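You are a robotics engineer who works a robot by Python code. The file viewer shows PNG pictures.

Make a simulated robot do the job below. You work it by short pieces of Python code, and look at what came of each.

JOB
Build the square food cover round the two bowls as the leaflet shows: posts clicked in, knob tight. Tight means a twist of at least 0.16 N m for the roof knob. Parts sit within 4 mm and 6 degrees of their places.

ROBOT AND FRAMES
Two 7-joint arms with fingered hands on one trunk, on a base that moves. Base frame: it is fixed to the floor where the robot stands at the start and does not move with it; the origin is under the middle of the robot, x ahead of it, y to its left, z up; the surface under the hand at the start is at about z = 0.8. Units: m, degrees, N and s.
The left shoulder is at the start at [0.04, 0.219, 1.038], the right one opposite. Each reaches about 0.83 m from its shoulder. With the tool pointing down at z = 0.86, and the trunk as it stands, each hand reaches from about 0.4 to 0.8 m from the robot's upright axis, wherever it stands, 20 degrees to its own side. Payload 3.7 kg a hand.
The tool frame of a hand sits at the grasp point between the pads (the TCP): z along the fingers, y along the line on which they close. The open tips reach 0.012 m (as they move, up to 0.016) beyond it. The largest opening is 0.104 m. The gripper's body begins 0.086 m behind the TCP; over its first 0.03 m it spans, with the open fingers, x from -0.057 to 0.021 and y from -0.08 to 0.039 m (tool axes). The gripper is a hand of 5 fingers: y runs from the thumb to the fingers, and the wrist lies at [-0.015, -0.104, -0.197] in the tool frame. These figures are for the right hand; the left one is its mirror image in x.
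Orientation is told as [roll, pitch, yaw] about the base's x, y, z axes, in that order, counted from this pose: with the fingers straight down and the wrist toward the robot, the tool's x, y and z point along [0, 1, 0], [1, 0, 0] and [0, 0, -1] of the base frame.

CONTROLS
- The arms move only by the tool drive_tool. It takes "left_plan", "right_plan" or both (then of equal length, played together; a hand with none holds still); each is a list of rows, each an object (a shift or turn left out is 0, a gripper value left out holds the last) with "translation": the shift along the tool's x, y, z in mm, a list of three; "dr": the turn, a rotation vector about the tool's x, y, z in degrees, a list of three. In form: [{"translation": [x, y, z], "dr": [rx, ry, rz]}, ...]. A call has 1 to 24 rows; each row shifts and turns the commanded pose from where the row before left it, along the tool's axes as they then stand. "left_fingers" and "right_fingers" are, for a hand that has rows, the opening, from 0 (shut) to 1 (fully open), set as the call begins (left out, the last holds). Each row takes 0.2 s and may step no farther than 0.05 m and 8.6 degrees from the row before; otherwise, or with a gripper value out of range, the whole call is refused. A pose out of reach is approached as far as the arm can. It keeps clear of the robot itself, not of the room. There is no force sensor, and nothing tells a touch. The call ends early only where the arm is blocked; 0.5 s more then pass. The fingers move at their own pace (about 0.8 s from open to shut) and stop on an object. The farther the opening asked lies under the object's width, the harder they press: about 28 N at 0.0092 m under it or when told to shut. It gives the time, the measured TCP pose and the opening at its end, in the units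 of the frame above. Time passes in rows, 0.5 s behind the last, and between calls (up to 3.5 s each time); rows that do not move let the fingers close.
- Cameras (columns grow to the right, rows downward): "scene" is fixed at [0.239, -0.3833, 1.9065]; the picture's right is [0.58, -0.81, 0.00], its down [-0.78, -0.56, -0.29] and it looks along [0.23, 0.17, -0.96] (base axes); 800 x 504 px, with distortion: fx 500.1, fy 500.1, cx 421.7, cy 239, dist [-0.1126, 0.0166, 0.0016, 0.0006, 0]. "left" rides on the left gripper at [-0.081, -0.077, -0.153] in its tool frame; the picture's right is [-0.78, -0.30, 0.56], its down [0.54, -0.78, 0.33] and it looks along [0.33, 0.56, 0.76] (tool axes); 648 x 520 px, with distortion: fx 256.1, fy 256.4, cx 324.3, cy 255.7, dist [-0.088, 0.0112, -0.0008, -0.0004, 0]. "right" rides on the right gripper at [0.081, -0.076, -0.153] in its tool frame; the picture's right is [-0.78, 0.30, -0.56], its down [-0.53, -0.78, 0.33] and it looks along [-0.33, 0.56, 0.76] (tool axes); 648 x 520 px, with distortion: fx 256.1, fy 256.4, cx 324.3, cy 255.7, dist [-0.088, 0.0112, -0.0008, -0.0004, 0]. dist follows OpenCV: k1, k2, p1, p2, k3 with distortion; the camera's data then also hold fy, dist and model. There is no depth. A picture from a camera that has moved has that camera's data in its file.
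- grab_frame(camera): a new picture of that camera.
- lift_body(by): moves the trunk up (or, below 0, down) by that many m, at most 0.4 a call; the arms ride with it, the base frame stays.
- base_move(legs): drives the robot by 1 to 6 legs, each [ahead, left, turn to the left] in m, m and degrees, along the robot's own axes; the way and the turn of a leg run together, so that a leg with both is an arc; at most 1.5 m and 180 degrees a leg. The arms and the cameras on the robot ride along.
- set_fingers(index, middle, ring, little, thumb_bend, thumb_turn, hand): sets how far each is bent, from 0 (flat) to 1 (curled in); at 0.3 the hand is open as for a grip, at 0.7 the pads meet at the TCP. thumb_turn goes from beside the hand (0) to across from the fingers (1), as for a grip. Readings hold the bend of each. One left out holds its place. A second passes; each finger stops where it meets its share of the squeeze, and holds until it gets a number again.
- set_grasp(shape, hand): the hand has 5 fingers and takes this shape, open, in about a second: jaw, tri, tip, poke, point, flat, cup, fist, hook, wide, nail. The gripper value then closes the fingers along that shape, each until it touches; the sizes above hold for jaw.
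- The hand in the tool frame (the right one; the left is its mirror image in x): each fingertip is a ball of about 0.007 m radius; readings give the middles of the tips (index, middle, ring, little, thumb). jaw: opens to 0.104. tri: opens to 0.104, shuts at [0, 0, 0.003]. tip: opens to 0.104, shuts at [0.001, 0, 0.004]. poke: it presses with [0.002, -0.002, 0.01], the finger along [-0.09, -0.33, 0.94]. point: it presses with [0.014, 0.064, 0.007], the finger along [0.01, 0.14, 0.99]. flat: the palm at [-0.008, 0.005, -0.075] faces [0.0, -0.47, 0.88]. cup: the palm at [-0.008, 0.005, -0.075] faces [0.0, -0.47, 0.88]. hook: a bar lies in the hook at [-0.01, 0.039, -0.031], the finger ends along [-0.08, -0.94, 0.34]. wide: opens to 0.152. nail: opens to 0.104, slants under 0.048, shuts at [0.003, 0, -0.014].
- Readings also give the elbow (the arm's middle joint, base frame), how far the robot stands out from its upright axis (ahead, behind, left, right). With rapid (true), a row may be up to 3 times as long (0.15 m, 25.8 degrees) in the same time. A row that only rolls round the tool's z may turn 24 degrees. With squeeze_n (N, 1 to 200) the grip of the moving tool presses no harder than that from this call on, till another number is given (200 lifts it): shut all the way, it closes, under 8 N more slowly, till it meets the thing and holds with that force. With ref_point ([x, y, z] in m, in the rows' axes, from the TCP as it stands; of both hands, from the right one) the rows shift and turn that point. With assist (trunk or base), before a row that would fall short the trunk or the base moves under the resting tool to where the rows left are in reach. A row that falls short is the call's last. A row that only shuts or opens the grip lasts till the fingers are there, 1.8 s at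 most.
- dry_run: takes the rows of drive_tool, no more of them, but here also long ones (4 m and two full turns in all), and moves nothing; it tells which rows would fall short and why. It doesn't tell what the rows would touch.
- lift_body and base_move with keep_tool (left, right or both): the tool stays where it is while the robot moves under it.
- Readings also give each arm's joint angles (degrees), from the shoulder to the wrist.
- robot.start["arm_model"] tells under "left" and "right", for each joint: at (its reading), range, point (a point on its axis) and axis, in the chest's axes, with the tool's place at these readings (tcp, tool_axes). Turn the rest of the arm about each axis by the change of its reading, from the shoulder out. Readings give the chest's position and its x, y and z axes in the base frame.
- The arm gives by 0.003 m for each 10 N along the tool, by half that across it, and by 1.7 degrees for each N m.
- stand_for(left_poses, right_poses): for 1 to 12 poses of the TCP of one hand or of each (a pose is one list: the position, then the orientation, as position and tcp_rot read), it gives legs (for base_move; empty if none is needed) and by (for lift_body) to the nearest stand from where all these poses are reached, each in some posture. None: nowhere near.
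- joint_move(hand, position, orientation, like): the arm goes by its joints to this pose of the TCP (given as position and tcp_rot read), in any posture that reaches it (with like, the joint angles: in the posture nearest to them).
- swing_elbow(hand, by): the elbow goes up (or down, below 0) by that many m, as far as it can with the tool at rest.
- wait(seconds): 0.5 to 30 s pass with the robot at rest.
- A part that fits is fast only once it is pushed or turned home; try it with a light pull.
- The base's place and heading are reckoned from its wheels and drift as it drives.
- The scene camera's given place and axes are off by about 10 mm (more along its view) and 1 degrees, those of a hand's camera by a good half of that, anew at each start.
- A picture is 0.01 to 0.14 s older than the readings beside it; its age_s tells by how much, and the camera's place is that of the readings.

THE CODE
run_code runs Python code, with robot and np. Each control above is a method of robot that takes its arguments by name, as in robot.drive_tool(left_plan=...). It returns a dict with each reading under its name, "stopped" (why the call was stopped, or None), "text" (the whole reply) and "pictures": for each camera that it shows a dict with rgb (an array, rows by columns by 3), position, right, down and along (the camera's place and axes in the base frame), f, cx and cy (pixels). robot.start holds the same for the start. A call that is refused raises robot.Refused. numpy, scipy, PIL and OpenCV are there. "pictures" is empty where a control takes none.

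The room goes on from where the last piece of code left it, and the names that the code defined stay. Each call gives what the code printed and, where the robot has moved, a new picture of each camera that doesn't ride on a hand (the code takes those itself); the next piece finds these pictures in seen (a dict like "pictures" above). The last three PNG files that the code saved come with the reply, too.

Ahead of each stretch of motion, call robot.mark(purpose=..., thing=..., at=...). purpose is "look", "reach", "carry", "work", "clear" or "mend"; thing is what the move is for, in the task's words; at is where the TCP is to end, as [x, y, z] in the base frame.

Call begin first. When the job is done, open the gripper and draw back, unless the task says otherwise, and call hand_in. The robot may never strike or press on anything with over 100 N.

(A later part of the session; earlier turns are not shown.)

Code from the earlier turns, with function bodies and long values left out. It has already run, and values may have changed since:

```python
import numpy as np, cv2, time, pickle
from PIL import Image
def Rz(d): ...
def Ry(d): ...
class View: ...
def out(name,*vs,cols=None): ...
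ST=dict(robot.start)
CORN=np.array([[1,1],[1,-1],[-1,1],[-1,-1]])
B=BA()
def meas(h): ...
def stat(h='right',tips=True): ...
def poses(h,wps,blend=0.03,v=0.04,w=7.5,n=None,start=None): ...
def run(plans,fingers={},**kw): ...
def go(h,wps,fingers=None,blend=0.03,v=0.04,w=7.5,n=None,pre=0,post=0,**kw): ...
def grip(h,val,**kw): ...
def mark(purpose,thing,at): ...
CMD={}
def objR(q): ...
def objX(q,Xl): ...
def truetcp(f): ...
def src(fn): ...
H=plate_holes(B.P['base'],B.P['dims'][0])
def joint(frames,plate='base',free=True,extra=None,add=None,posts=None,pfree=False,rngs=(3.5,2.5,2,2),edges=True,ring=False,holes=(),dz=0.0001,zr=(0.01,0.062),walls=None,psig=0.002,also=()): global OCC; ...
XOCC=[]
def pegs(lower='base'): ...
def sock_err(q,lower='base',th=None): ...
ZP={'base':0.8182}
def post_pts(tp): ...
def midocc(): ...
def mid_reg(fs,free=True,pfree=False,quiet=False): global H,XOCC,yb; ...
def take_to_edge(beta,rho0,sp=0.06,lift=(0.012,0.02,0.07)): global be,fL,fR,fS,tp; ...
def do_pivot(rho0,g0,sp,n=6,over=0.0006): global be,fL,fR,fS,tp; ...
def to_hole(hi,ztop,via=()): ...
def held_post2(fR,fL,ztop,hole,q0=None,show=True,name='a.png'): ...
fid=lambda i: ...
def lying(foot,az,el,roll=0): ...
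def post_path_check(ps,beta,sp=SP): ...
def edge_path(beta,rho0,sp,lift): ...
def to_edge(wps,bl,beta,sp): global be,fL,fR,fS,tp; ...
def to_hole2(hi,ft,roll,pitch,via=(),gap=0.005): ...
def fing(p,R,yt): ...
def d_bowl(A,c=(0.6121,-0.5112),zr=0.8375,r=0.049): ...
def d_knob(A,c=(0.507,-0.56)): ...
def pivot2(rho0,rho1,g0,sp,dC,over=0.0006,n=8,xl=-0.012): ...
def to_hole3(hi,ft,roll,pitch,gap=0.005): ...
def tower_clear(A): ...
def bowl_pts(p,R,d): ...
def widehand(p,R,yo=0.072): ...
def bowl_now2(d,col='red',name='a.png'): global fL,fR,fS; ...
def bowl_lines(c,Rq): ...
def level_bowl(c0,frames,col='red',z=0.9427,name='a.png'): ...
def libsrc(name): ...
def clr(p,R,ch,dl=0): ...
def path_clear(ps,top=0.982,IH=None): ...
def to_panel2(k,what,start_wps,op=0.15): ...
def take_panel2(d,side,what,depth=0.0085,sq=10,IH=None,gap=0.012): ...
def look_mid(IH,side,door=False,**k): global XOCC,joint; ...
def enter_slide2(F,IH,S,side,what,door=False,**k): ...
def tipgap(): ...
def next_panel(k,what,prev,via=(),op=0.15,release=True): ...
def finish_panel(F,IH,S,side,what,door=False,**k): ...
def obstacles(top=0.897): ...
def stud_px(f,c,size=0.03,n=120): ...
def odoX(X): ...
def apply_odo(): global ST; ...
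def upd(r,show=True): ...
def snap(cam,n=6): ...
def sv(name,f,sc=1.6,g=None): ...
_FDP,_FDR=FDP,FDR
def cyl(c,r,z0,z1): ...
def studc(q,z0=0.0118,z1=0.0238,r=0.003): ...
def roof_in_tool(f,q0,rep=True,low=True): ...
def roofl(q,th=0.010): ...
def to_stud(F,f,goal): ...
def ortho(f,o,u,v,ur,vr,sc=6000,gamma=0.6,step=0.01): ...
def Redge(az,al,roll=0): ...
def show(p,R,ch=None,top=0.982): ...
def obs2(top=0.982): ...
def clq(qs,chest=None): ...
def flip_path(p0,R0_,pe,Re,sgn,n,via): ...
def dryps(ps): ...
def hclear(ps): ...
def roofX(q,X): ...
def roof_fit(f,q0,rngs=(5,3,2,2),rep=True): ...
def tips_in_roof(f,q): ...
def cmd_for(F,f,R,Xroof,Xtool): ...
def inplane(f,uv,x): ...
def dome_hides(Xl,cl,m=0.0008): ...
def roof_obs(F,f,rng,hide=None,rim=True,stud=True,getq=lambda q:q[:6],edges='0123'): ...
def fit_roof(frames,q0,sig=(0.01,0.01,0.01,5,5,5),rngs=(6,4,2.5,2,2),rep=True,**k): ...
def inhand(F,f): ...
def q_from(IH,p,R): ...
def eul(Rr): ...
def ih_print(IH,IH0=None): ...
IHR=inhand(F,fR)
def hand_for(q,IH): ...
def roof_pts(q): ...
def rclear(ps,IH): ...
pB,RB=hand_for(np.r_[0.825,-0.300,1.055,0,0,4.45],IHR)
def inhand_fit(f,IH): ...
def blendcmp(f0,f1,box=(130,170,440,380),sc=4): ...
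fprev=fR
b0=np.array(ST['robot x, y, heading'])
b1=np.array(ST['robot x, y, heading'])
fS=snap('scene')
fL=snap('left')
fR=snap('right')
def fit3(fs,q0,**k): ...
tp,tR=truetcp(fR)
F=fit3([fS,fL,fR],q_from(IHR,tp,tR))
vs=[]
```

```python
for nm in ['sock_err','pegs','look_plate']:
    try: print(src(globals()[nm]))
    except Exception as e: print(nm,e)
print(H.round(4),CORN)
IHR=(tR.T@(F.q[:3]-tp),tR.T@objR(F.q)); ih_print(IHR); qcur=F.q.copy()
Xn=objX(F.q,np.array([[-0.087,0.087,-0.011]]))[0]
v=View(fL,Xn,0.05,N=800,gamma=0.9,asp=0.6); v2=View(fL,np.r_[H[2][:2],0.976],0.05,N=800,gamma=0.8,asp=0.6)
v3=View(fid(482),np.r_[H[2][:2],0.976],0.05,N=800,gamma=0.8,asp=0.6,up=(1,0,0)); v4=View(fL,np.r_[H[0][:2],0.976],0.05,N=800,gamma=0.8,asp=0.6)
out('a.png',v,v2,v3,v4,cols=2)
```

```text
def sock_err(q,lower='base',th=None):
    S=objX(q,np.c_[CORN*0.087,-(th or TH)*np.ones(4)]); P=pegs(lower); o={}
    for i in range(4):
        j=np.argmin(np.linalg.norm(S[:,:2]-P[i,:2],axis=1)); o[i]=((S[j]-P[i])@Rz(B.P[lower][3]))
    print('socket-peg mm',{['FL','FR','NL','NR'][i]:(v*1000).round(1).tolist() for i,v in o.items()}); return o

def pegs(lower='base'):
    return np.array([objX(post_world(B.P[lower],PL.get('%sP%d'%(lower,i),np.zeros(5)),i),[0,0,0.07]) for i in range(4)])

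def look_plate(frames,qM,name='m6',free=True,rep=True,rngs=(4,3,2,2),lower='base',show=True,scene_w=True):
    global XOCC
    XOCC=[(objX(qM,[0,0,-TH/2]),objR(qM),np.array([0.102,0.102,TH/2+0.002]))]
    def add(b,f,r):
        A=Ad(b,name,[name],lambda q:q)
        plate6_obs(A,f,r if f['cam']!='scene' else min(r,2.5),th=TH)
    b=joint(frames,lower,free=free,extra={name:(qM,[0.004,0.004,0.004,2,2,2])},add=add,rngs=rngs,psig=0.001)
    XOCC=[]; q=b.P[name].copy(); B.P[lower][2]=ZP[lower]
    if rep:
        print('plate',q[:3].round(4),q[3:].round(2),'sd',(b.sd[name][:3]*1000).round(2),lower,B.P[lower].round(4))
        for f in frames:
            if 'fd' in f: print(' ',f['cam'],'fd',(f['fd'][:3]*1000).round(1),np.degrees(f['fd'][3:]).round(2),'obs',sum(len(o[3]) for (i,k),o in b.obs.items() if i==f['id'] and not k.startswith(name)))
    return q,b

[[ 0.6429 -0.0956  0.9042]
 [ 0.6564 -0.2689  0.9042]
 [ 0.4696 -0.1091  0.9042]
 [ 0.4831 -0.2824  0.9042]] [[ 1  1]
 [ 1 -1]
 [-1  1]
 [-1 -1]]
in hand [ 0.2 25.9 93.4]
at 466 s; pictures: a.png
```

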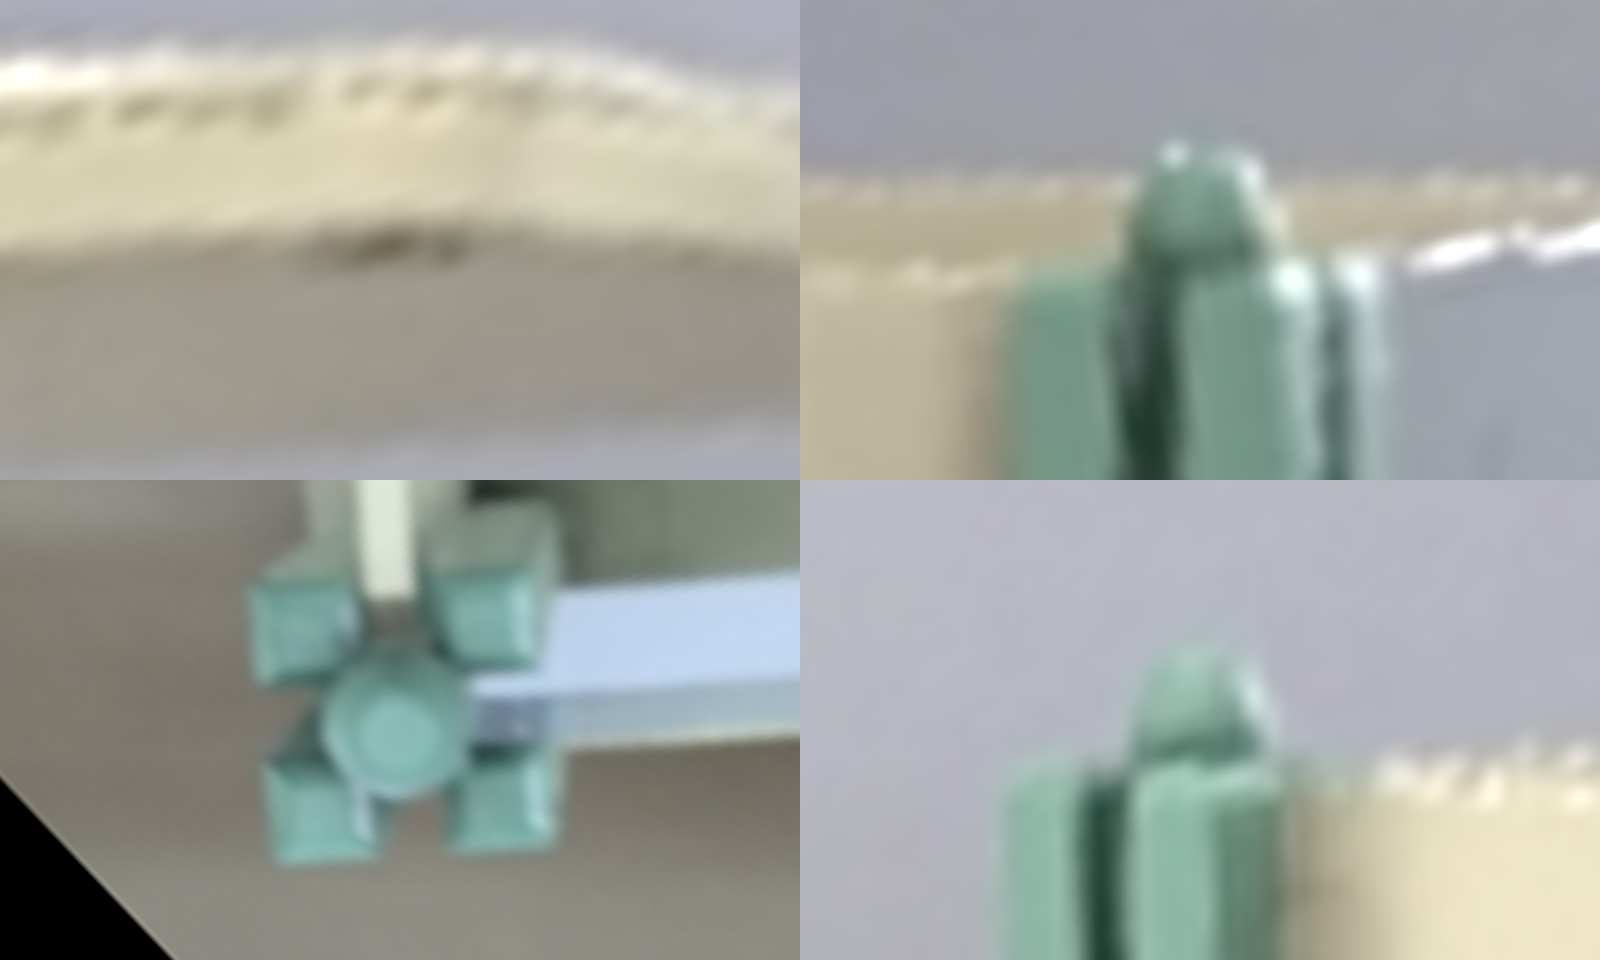

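```python
PG=pegs('mid'); print(PG.round(4)); PF=(PG[0]+PG[1])/2; YAWT=np.degrees(np.arctan2(*(PG[0]-PG[1])[[1,0]]))-90; print(PF,YAWT)
SF=np.array([0.087,0,-0.011])
def roof_goal(tilt,dz,dxy=(0,0)):
    R=Rz(YAWT)@Ry(tilt); return PF+[dxy[0],dxy[1],dz]-R@SF,R
def cmd_to(goal,q):
    """command that brings the roof from its measured pose q to goal=(p,R)"""
    D=goal[1]@objR(q).T; p,R=CMD['right']; return goal[0]+D@(p-q[:3]),D@R
pH,RH=cmd_to(roof_goal(6,0.015),qcur); print(pH)
wps=[(np.r_[pH[:2]+[-0.002,-0.004],1.050],cmd_to(roof_goal(3,0.015),qcur)[1]),(pH,RH)]
ps=poses('right',wps,blend=0.02,v=0.022,w=3); print(len(ps),rclear(ps,IHR)); print([p.round(3).tolist() for p,R in ps]); dryps(ps);
```

```text
[[ 0.643  -0.0958  0.9742]
 [ 0.6562 -0.2689  0.9742]
 [ 0.4696 -0.1089  0.9742]
 [ 0.4835 -0.2824  0.9742]]
[ 0.6496 -0.1823  0.9742] 4.349184061208433
[ 0.482  -0.2385  1.0183]
10 {'tower': (5, 9), 'leaf': (30, 0), 'back': (183, 0), 'wall': (209, 0)}
[[0.587, -0.344, 1.054], [0.572, -0.33, 1.053], [0.558, -0.316, 1.053], [0.543, -0.302, 1.052], [0.528, -0.288, 1.052], [0.513, -0.274, 1.051], [0.499, -0.26, 1.051], [0.485, -0.246, 1.047], [0.481, -0.24, 1.029], [0.482, -0.239, 1.018]]
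dry 10 every row is in reach
at 466 s; pictures: scene
```

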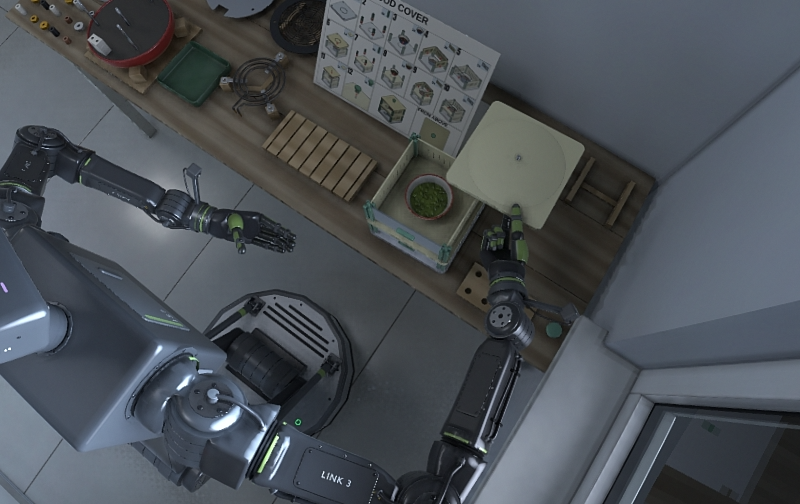

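```python
mark('carry','roof',pH-[0,0,0.008])
fprev=fR
r=run({'right':ps}); stat('right')
def look_roof(q0,frames=None,show=True,free=False):
    global fS,fL,fR,XOCC
    if frames is None: fS=snap('scene'); fL=snap('left'); fR=snap('right'); frames=[fS,fR,fL]
    XOCC=midocc()+[(objX(q0,[0,0,-0.0055]),objR(q0),np.array([0.102,0.102,0.0075]))]
    B.P['base'][[0,1,3]]=B.P['mid'][[0,1,3]]
    b=joint(frames,'mid',free=free,ring=False,holes=(),also=('base',),psig=0.001); XOCC=[]; B.P['mid'][2]=ZP['mid']; B.P['base'][2]=ZP['base']
    print('mid',B.P['mid'].round(4),*['%s fd %s %s'%(f['cam'],(f['fd'][:3]*1000).round(1),np.degrees(f['fd'][3:]).round(2)) for f in frames if 'fd' in f])
    F=fit_roof(frames,q0,rngs=(4,3,2.5,2,2),stud=False); sock_err(F.q,'mid',0.011)
    if show:
        vs=[]
        for f,up in ((frames[0],(1,0,0)),(frames[2],(0,0,1)),(frames[1],(0,0,1))):
            v=View(f,F.q[:3]-[0,0,0.01],0.30,N=950,gamma=0.7,asp=0.9 if f['cam']=='scene' else 0.45,up=up).lines(roofl(F.q,0.011)); F.draw(v); vs.append(v)
        h_=min(vs[0].a.shape[0],2*vs[1].a.shape[0]); Image.fromarray(np.hstack([vs[0].a[:h_],np.vstack([vs[1].a,vs[2].a])[:h_]])).save('a.png')
    return F
FDP,FDR=0.0012,0.25
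F=look_roof(q_from(IHR,*meas('right')))
out('b.png',View(fL,[0.55,-0.15,0.985],0.30,N=1800,gamma=0.7,asp=0.4))
```

```text
right t=471.7 [ 0.4823 -0.2396  1.0188] [-157.9, 79.1, 52.8] err mm [ 0.3 -1.1  0.5] deg [ 0.05 -0.3   0.09] gap 0.0124 elb [0.0715, -0.2618, 0.9173] q [2, 13, 27, 124, 59, -82, 148] chest [0.004799999999999999, 0.0389, 1.2207]
   bend [0.62, 0.63, 1.0, 1.0, 0.71, 1.0] tips [[8.0, 17.1, 3.3], [-8.5, 17.6, 2.4], [-25.5, -4.4, -64.6], [-35.7, -5.0, -71.2], [-0.1, -2.8, 2.5]]
mid [ 0.563  -0.189   0.9042  4.455 ] right fd [-0.1 -2.5  0. ] [0.17 0.4  0.27] left fd [ 1.1 -0.4 -0.9] [-0.25  0.11  0.23]
roof [ 0.5636 -0.1868  1.0084] [-0.31  6.16  5.84] sd [0.13 0.12 0.05] [0.02 0.03 0.08]
   st0 n36 -0.09±0.13 | st1 n36 -0.00±0.09 | rt0 n12 0.20±0.14 | rt2 n4 0.41±0.17 | rb2 n6 -1.34±0.28 | rt3 n26 0.24±0.11 | rb3 n26 -0.21±0.39 | lb0 n5 1.10±1.01 | lb1 n36 -0.01±0.16 | lb2 n7 0.19±0.06
socket-peg mm {'FL': [-3.0, 4.5, 14.4], 'FR': [1.4, 4.2, 13.4], 'NL': [-2.0, -0.1, 33.1], 'NR': [1.7, 0.0, 32.1]}
at 472 s; pictures: scene, a.png, b.png
```

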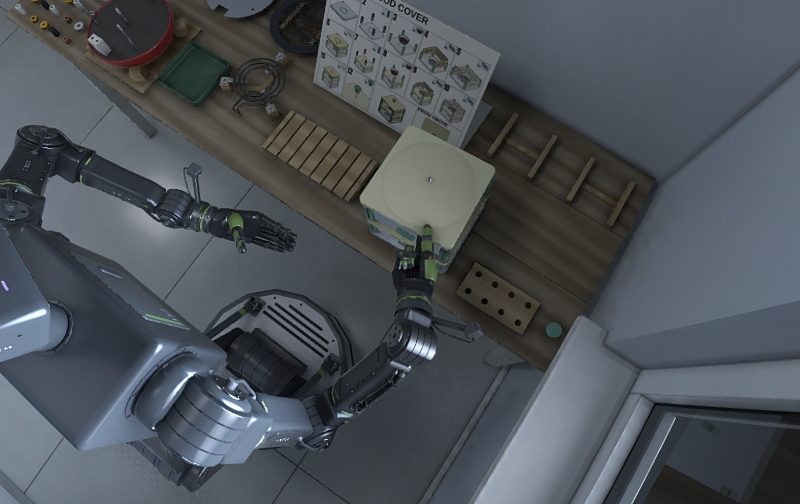

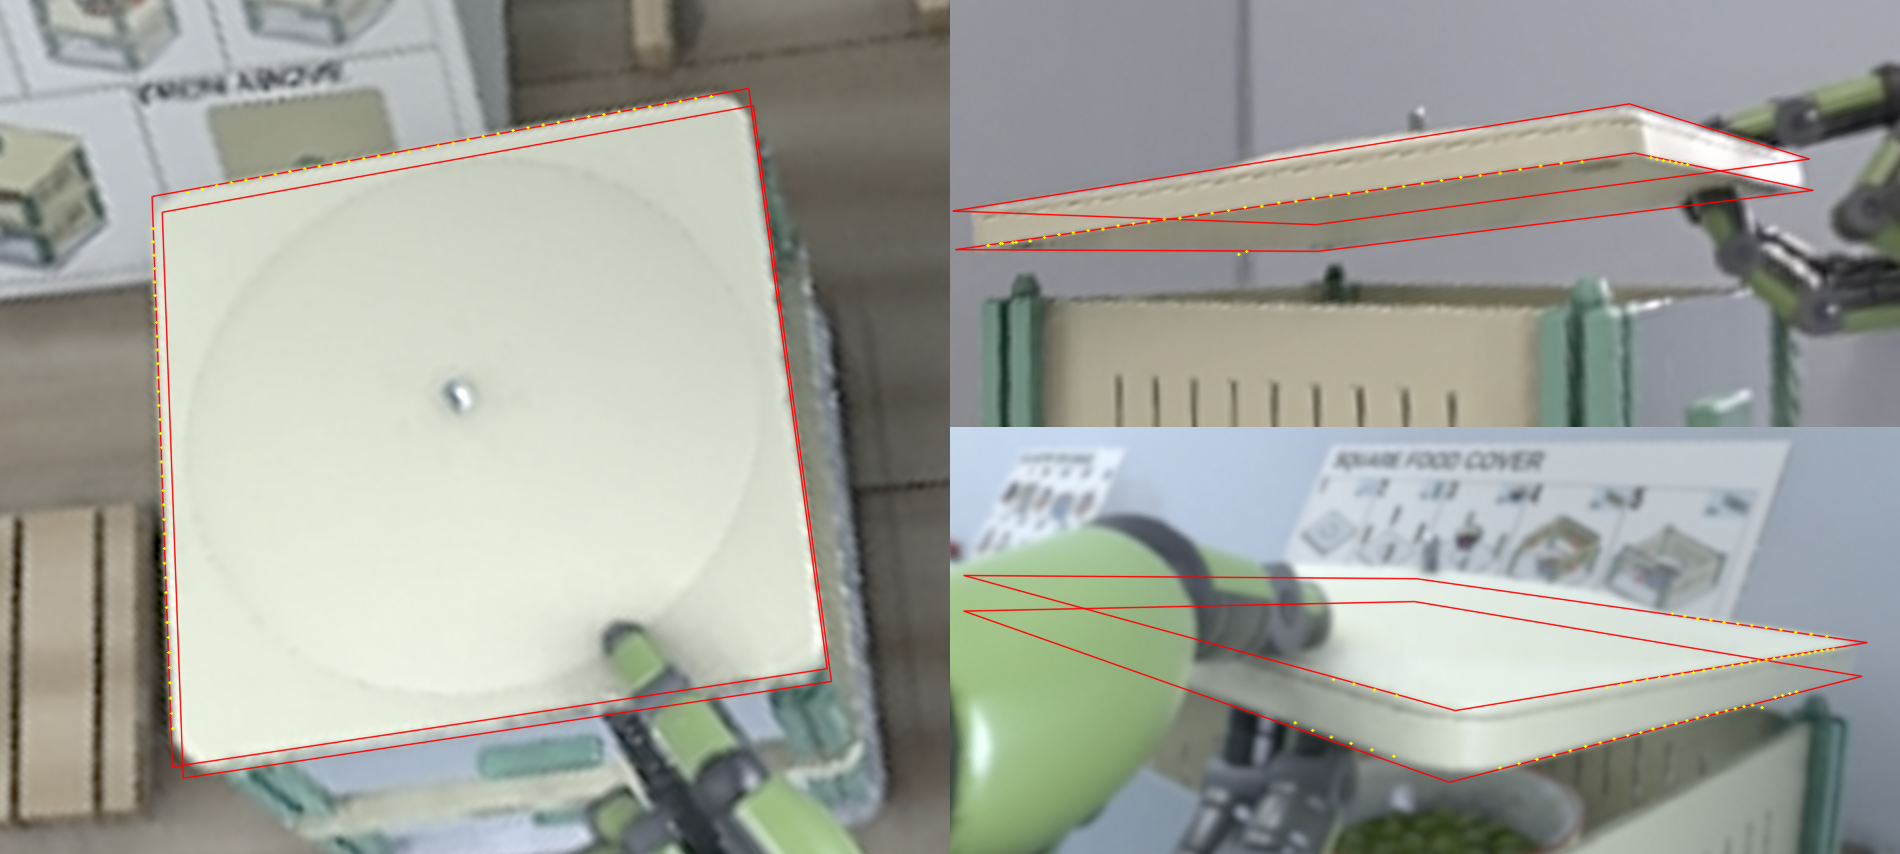

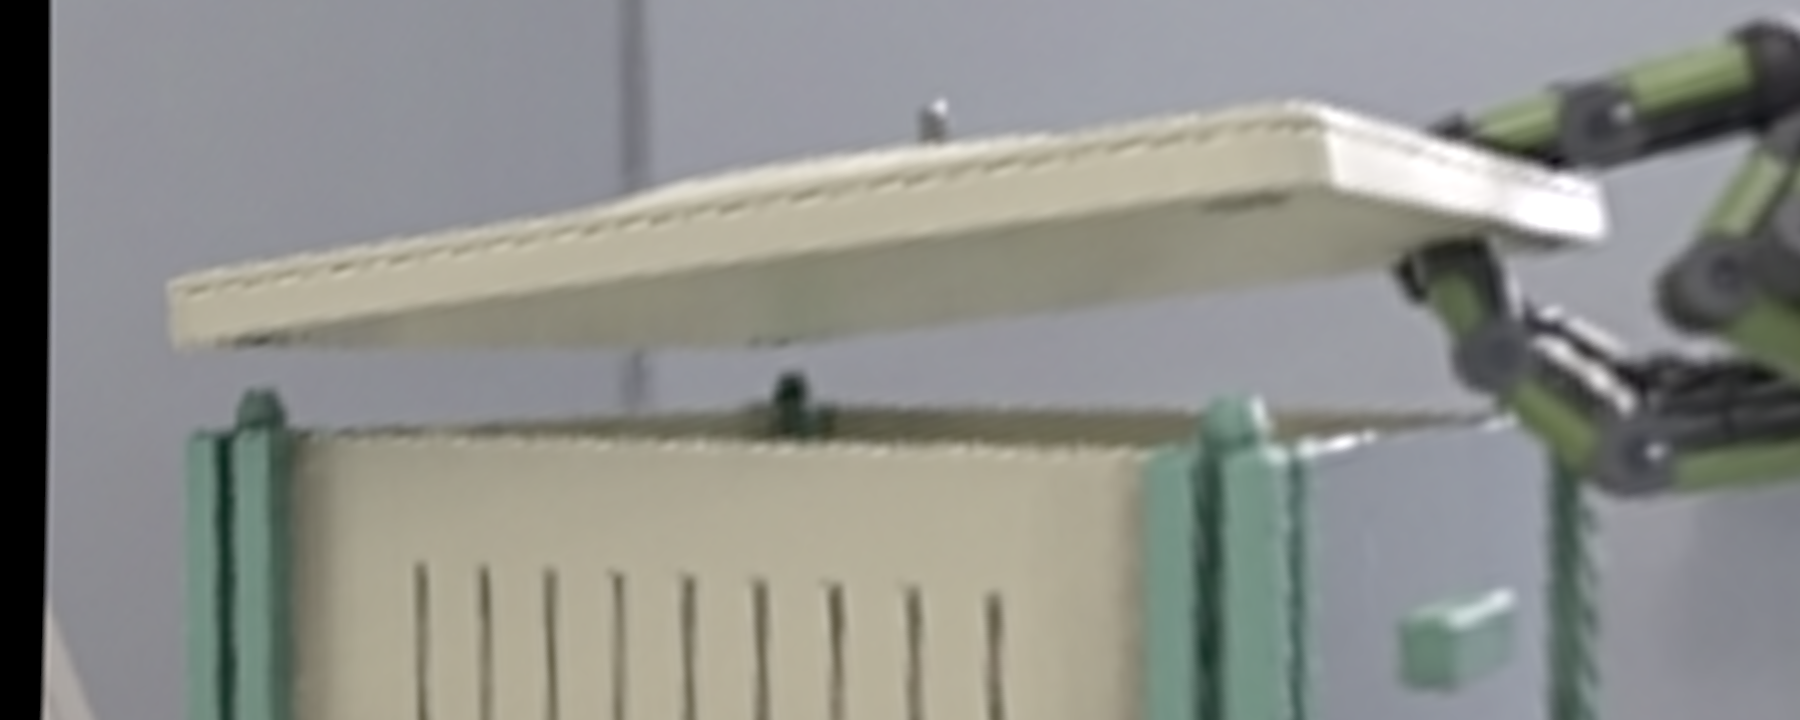

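```python
print('tips over roof',end=' '); tp,tR=truetcp(fR); IHR2=(tR.T@(F.q[:3]-tp),tR.T@objR(F.q)); ih_print(IHR2,IHR)
g=roof_goal(7.9,0.0085,(0,0)); pN,RN=cmd_to(g,F.q); print((pN-CMD['right'][0])*1000)
q0=np.r_[g[0],eul(g[1])]
r=go('right',[(pN,RN)],n=3); stat('right')
F=look_roof(q0)
out('b.png',View(fL,[0.55,-0.15,0.985],0.30,N=1800,gamma=0.7,asp=0.4))
```

```text
tips over roof in hand [-4.2 27.5 95. ] d [-4.3  1.6  1.6] rot(tool) [-0.42 -1.01  0.21]
[0.604  0.2041 0.046 ]
right t=472.5 [ 0.4819 -0.2379  1.0194] [-150.9, 80.7, 58.3] err mm [-0.7  0.4  1. ] deg [-0.1  -0.08  0.16] gap 0.0124 elb [0.0711, -0.2632, 0.9148] q [2, 14, 26, 125, 56, -83, 151] chest [0.004799999999999999, 0.0389, 1.2207]
   bend [0.62, 0.63, 1.0, 1.0, 0.71, 1.0] tips [[8.0, 17.1, 3.3], [-8.5, 17.6, 2.4], [-25.5, -4.4, -64.6], [-35.7, -5.0, -71.2], [-0.1, -2.8, 2.5]]
mid [ 0.563  -0.189   0.9042  4.455 ] right fd [-0.8 -1.7 -0.1] [0.12 0.36 0.32] left fd [ 1.  -0.7 -0.8] [-0.23  0.1   0.25]
roof [ 0.5646 -0.1888  1.0045] [-0.75  8.04  4.17] sd [0.13 0.11 0.05] [0.02 0.03 0.08]
   st0 n36 -0.09±0.13 | st1 n36 -0.02±0.11 | rt0 n12 0.04±0.08 | rt2 n4 0.21±0.46 | rb2 n5 -1.34±0.14 | rt3 n25 0.18±0.13 | rb3 n30 -0.20±0.15 | lb0 n10 1.93±0.20 | lb1 n36 -0.02±0.15 | lb2 n9 0.31±0.07
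socket-peg mm {'FL': [-0.2, -0.2, 6.9], 'FR': [-0.9, -0.6, 7.4], 'NL': [1.4, 0.4, 31.4], 'NR': [-0.0, 0.5, 31.9]}
at 473 s; pictures: scene, a.png, b.png
```

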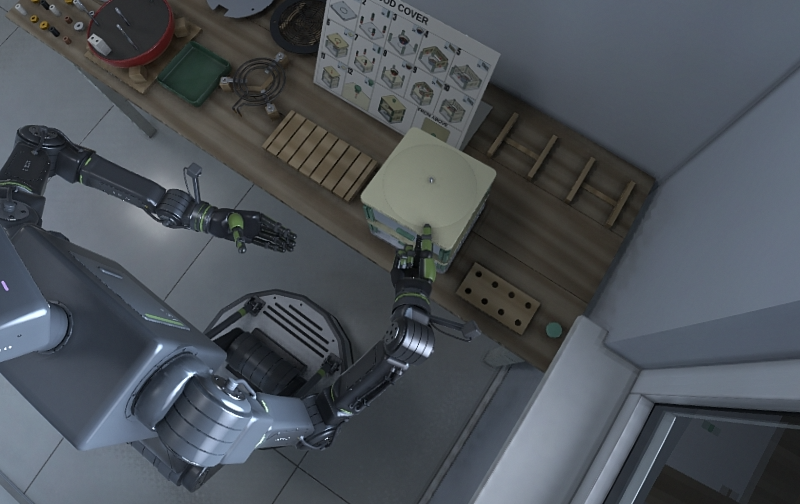

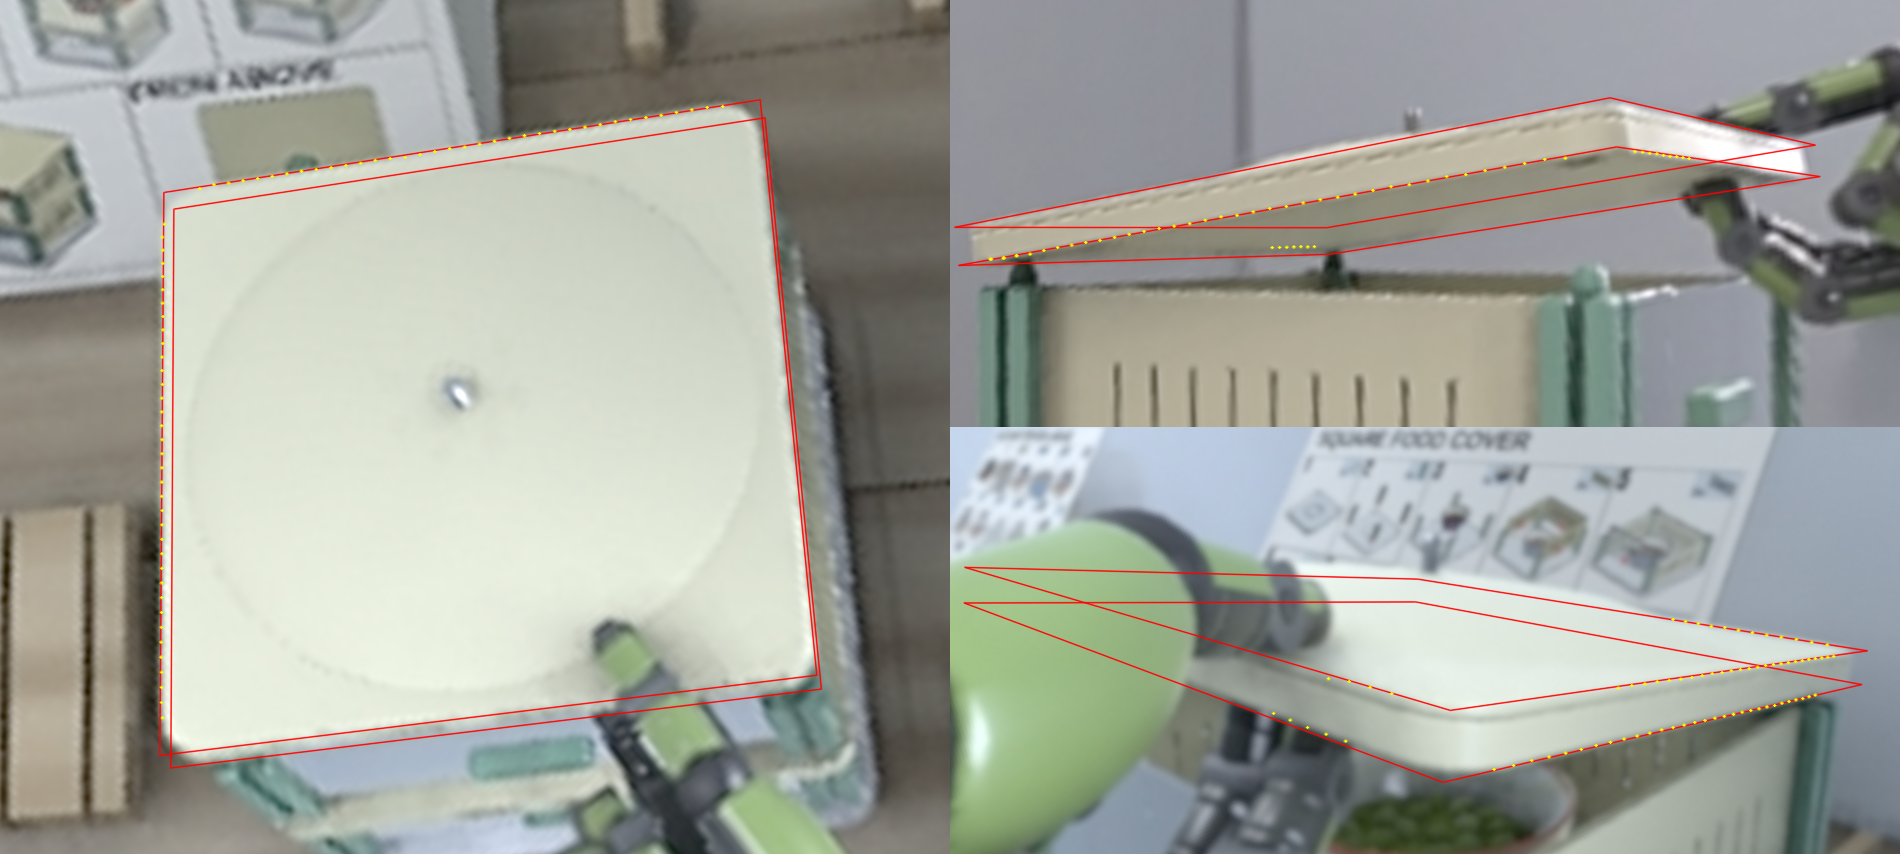

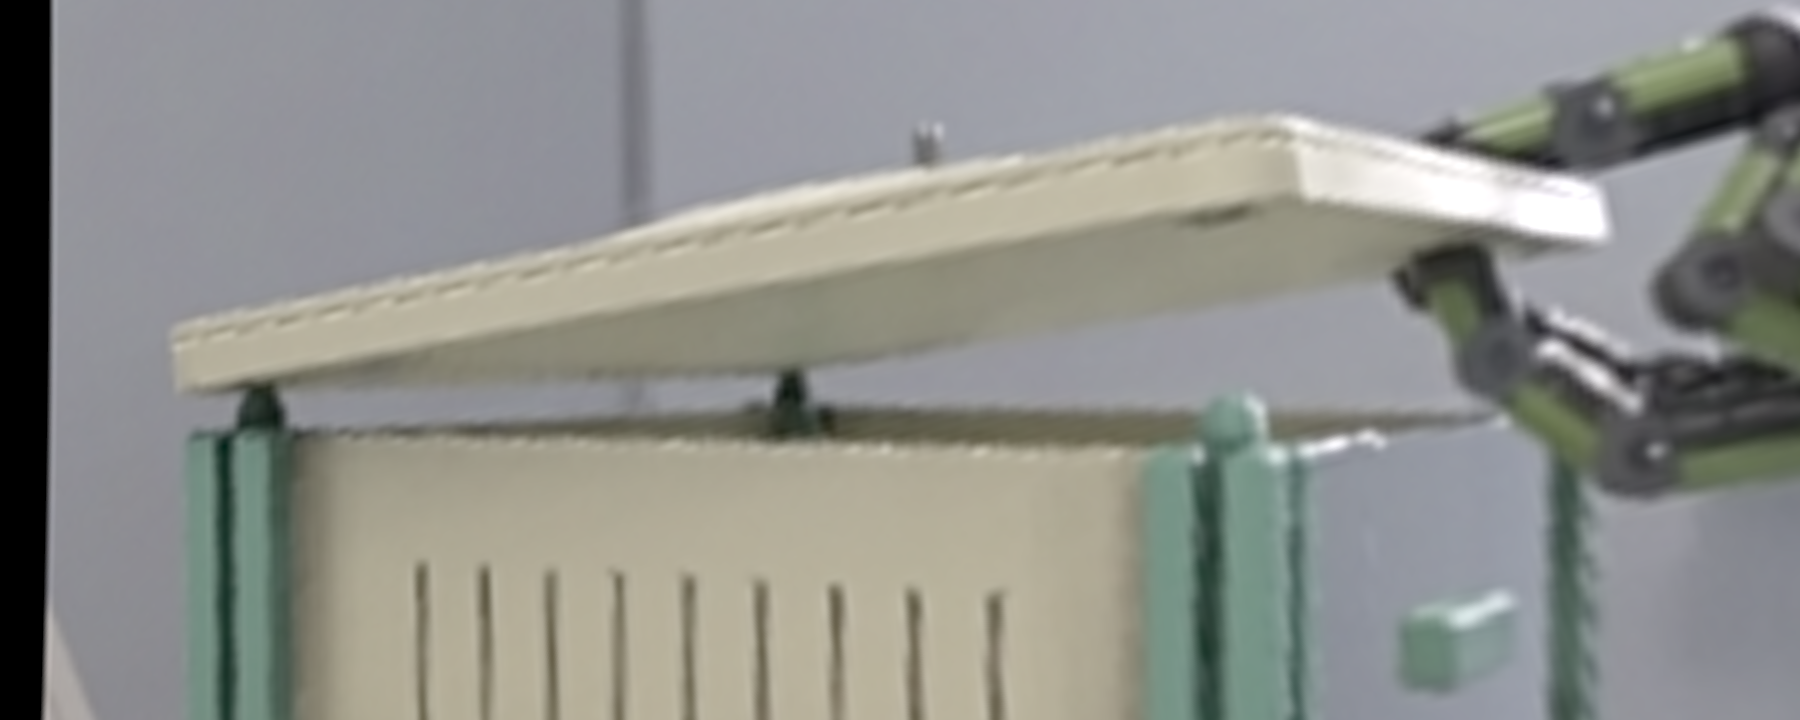

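```python
g=roof_goal(10.2,0.0005,(0,0)); pN,RN=cmd_to(g,F.q); print((pN-CMD['right'][0])*1000)
q0=np.r_[g[0],eul(g[1])]
r=go('right',[(pN,RN)],n=3); stat('right')
F=look_roof(q0+[0,0,0.0005,0,-0.3,0])
out('b.png',View(fL,[0.55,-0.15,0.985],0.30,N=1800,gamma=0.7,asp=0.4))
```

```text
[ 2.2526 -0.1747 -0.5316]
right t=473.4 [ 0.4849 -0.2394  1.0173] [-139.6, 81.6, 69.2] err mm [ 0.1 -0.9 -0.5] deg [-0.15 -0.26 -0.32] gap 0.0124 elb [0.0781, -0.2681, 0.9169] q [4, 14, 25, 124, 56, -85, 153] chest [0.004899999999999988, 0.0389, 1.2207]
   bend [0.62, 0.63, 1.0, 1.0, 0.71, 1.0] tips [[8.0, 17.1, 3.3], [-8.5, 17.6, 2.4], [-25.5, -4.4, -64.6], [-35.7, -5.0, -71.2], [-0.1, -2.8, 2.5]]
mid [ 0.563  -0.189   0.9042  4.455 ] right fd [-0.5 -1.3 -0.4] [0.17 0.37 0.24] left fd [ 1.1 -0.6 -0.5] [-0.14  0.14  0.23]
roof [ 0.5672 -0.1897  1.001 ] [-0.97 10.    4.52] sd [0.13 0.11 0.05] [0.02 0.03 0.07]
   st0 n36 -0.20±0.11 | st1 n36 -0.01±0.06 | rt0 n11 0.40±0.07 | rt2 n4 1.36±0.29 | rb2 n6 -0.64±0.30 | rt3 n26 0.25±0.16 | rb3 n33 -0.20±0.16 | lb0 n30 -0.65±1.04 | lb1 n36 -0.09±0.19 | lb2 n11 0.31±0.12 | lb3 n13 1.70±1.23
socket-peg mm {'FL': [0.9, -0.9, 0.5], 'FR': [1.2, -1.2, 1.1], 'NL': [3.5, -1.2, 30.9], 'NR': [3.1, -1.1, 31.5]}
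at 473 s; pictures: scene, a.png, b.png
```

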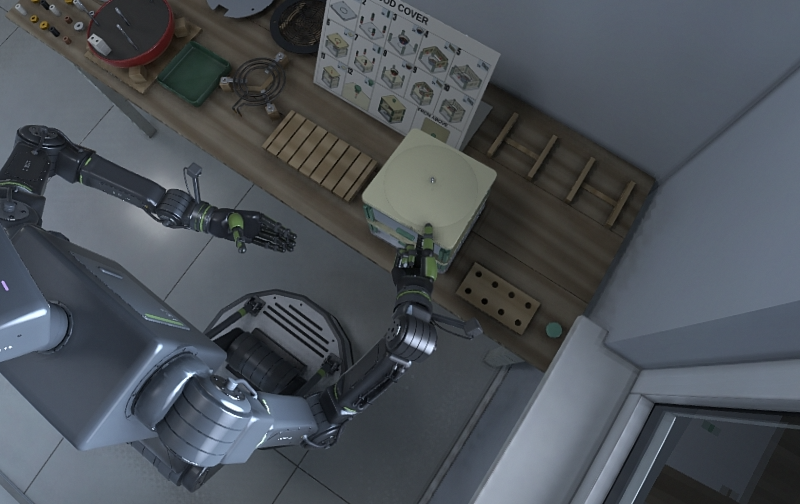

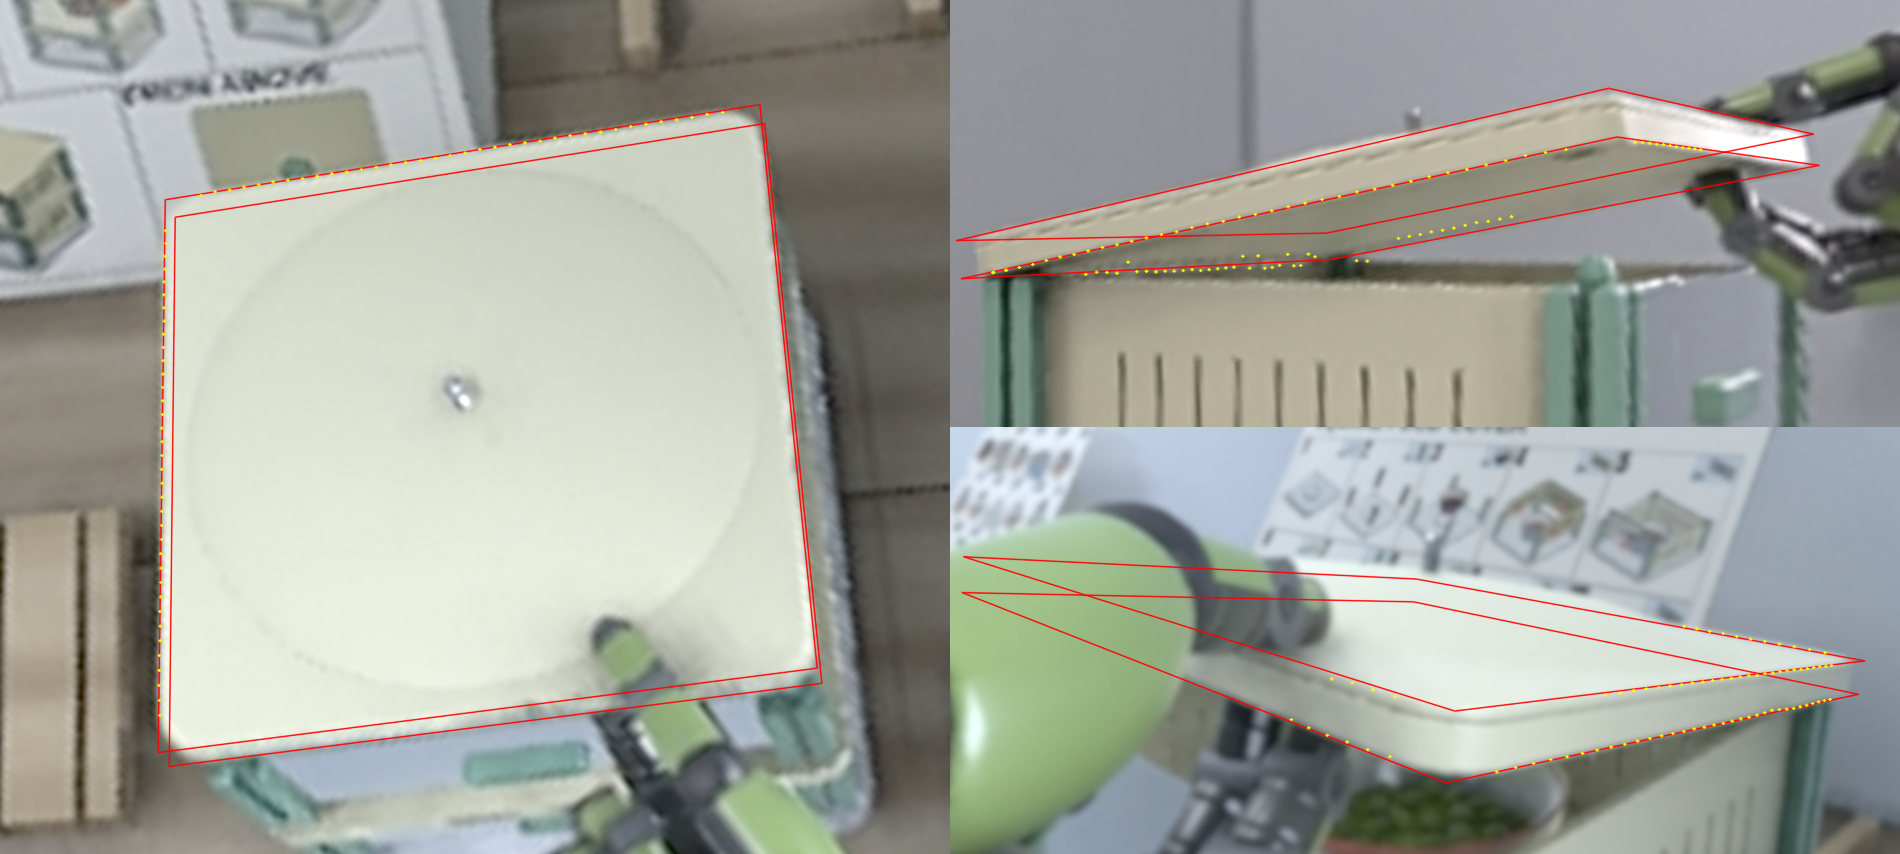

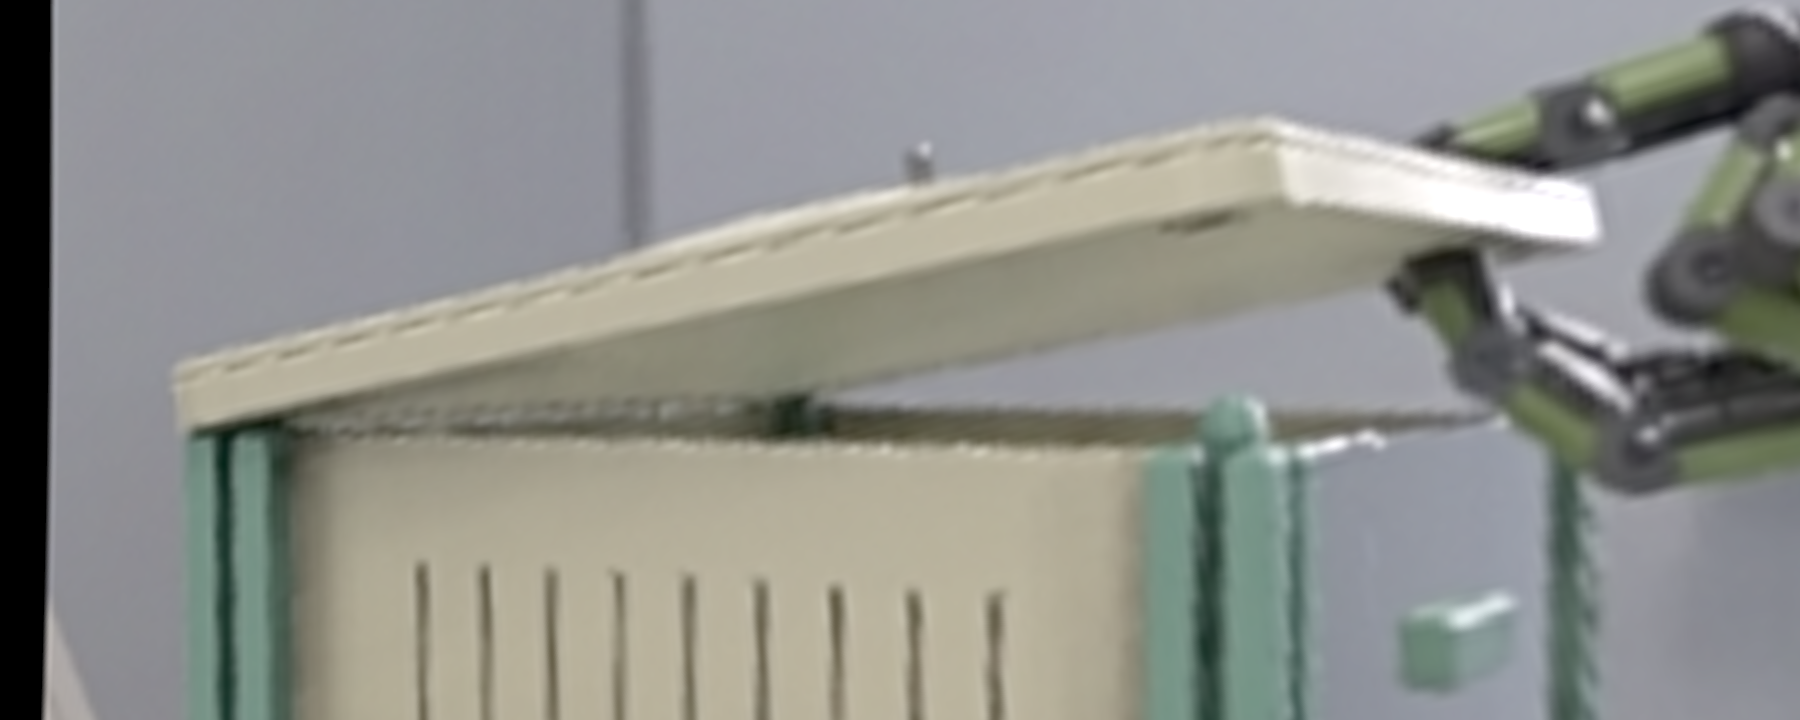

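```python
mark('carry','roof',CMD['right'][0]+[-0.022,-0.002,-0.03])
r=grip('right',0.19); r=upd(robot.wait(seconds=0.5)); stat('right')
F=look_roof(F.q)
FM=np.array([[9,17.3,4,6.5],[9,22,11,1.2],[9,28,-9,7.5],[9,37,-34,9.5],[-8,17.5,3.7,6.5],[-8,22.5,10.5,1.2],[-8,31,-7,7.5],[-8,45,-29,9.5]])/1000
tp,tR=truetcp(fR); W=tp+FM[:,:3]@tR.T
v=View(fL,tp-[0,0,0.025],0.13,N=1000,gamma=0.55); v2=View(fR,tp-[0,0,0.025],0.13,N=1000,gamma=0.55)
RT=Rz(YAWT); CT=np.r_[B.P['mid'][:2],0]
door=[CT+RT@np.array([x,y,z]) for x,y,z in((-0.0885,0.08,0.9732),(-0.0885,-0.08,0.9732))]
for vv in(v,v2):
    for w,s in zip(W,FM): vv.ball(w,s[3],(0,255,255) if s[0]>0 else (255,255,0))
    vv.line(door)
out('b.png',v,v2); print((((W-CT)@RT)*1000).round(1))
```

```text
right t=474.6 [ 0.485  -0.2391  1.017 ] [-139.1, 81.7, 70.4] err mm [ 0.2 -0.6 -0.8] deg [-0.22 -0.16  0.38] gap 0.0194 elb [0.0808, -0.2682, 0.917] q [4, 15, 25, 124, 56, -86, 153] chest [0.004500000000000004, 0.0389, 1.2207]
   bend [0.59, 0.6, 1.0, 1.0, 0.68, 1.0] tips [[6.9, 20.9, 4.1], [-8.5, 21.2, 2.8], [-25.5, -4.4, -64.6], [-35.7, -5.0, -71.2], [0.5, -6.2, 2.2]]
mid [ 0.563  -0.189   0.9042  4.455 ] right fd [-0.4 -0.3  0.4] [0.14 0.48 0.35] left fd [ 1.4 -1.1 -0.5] [0.01 0.03 0.15]
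roof [ 0.5688 -0.1886  1.0004] [-0.89  9.63  4.08] sd [0.12 0.11 0.05] [0.02 0.03 0.07]
   st0 n36 -0.20±0.13 | st1 n36 -0.00±0.06 | rt0 n12 0.41±0.11 | rb2 n7 -0.17±0.23 | rt3 n27 0.20±0.19 | rb3 n33 -0.20±0.17 | lb0 n30 -0.59±0.86 | lb1 n36 -0.10±0.18 | lb2 n13 0.41±0.08 | lb3 n15 1.40±1.01
socket-peg mm {'FL': [3.4, -0.5, 0.4], 'FR': [2.4, -0.8, 1.1], 'NL': [5.8, 0.5, 29.6], 'NR': [4.1, 0.6, 30.3]}
[[ -73.7  -48.3  999.8]
 [ -67.2  -44.7  995.9]
 [ -84.9  -52.3  987.9]
 [-106.9  -61.7  976.4]
 [ -81.3  -33.2 1001.3]
 [ -74.9  -29.6  997.1]
 [ -90.3  -35.9  986.8]
 [-109.4  -43.3  970.7]]
at 475 s; pictures: scene, a.png, b.png
```

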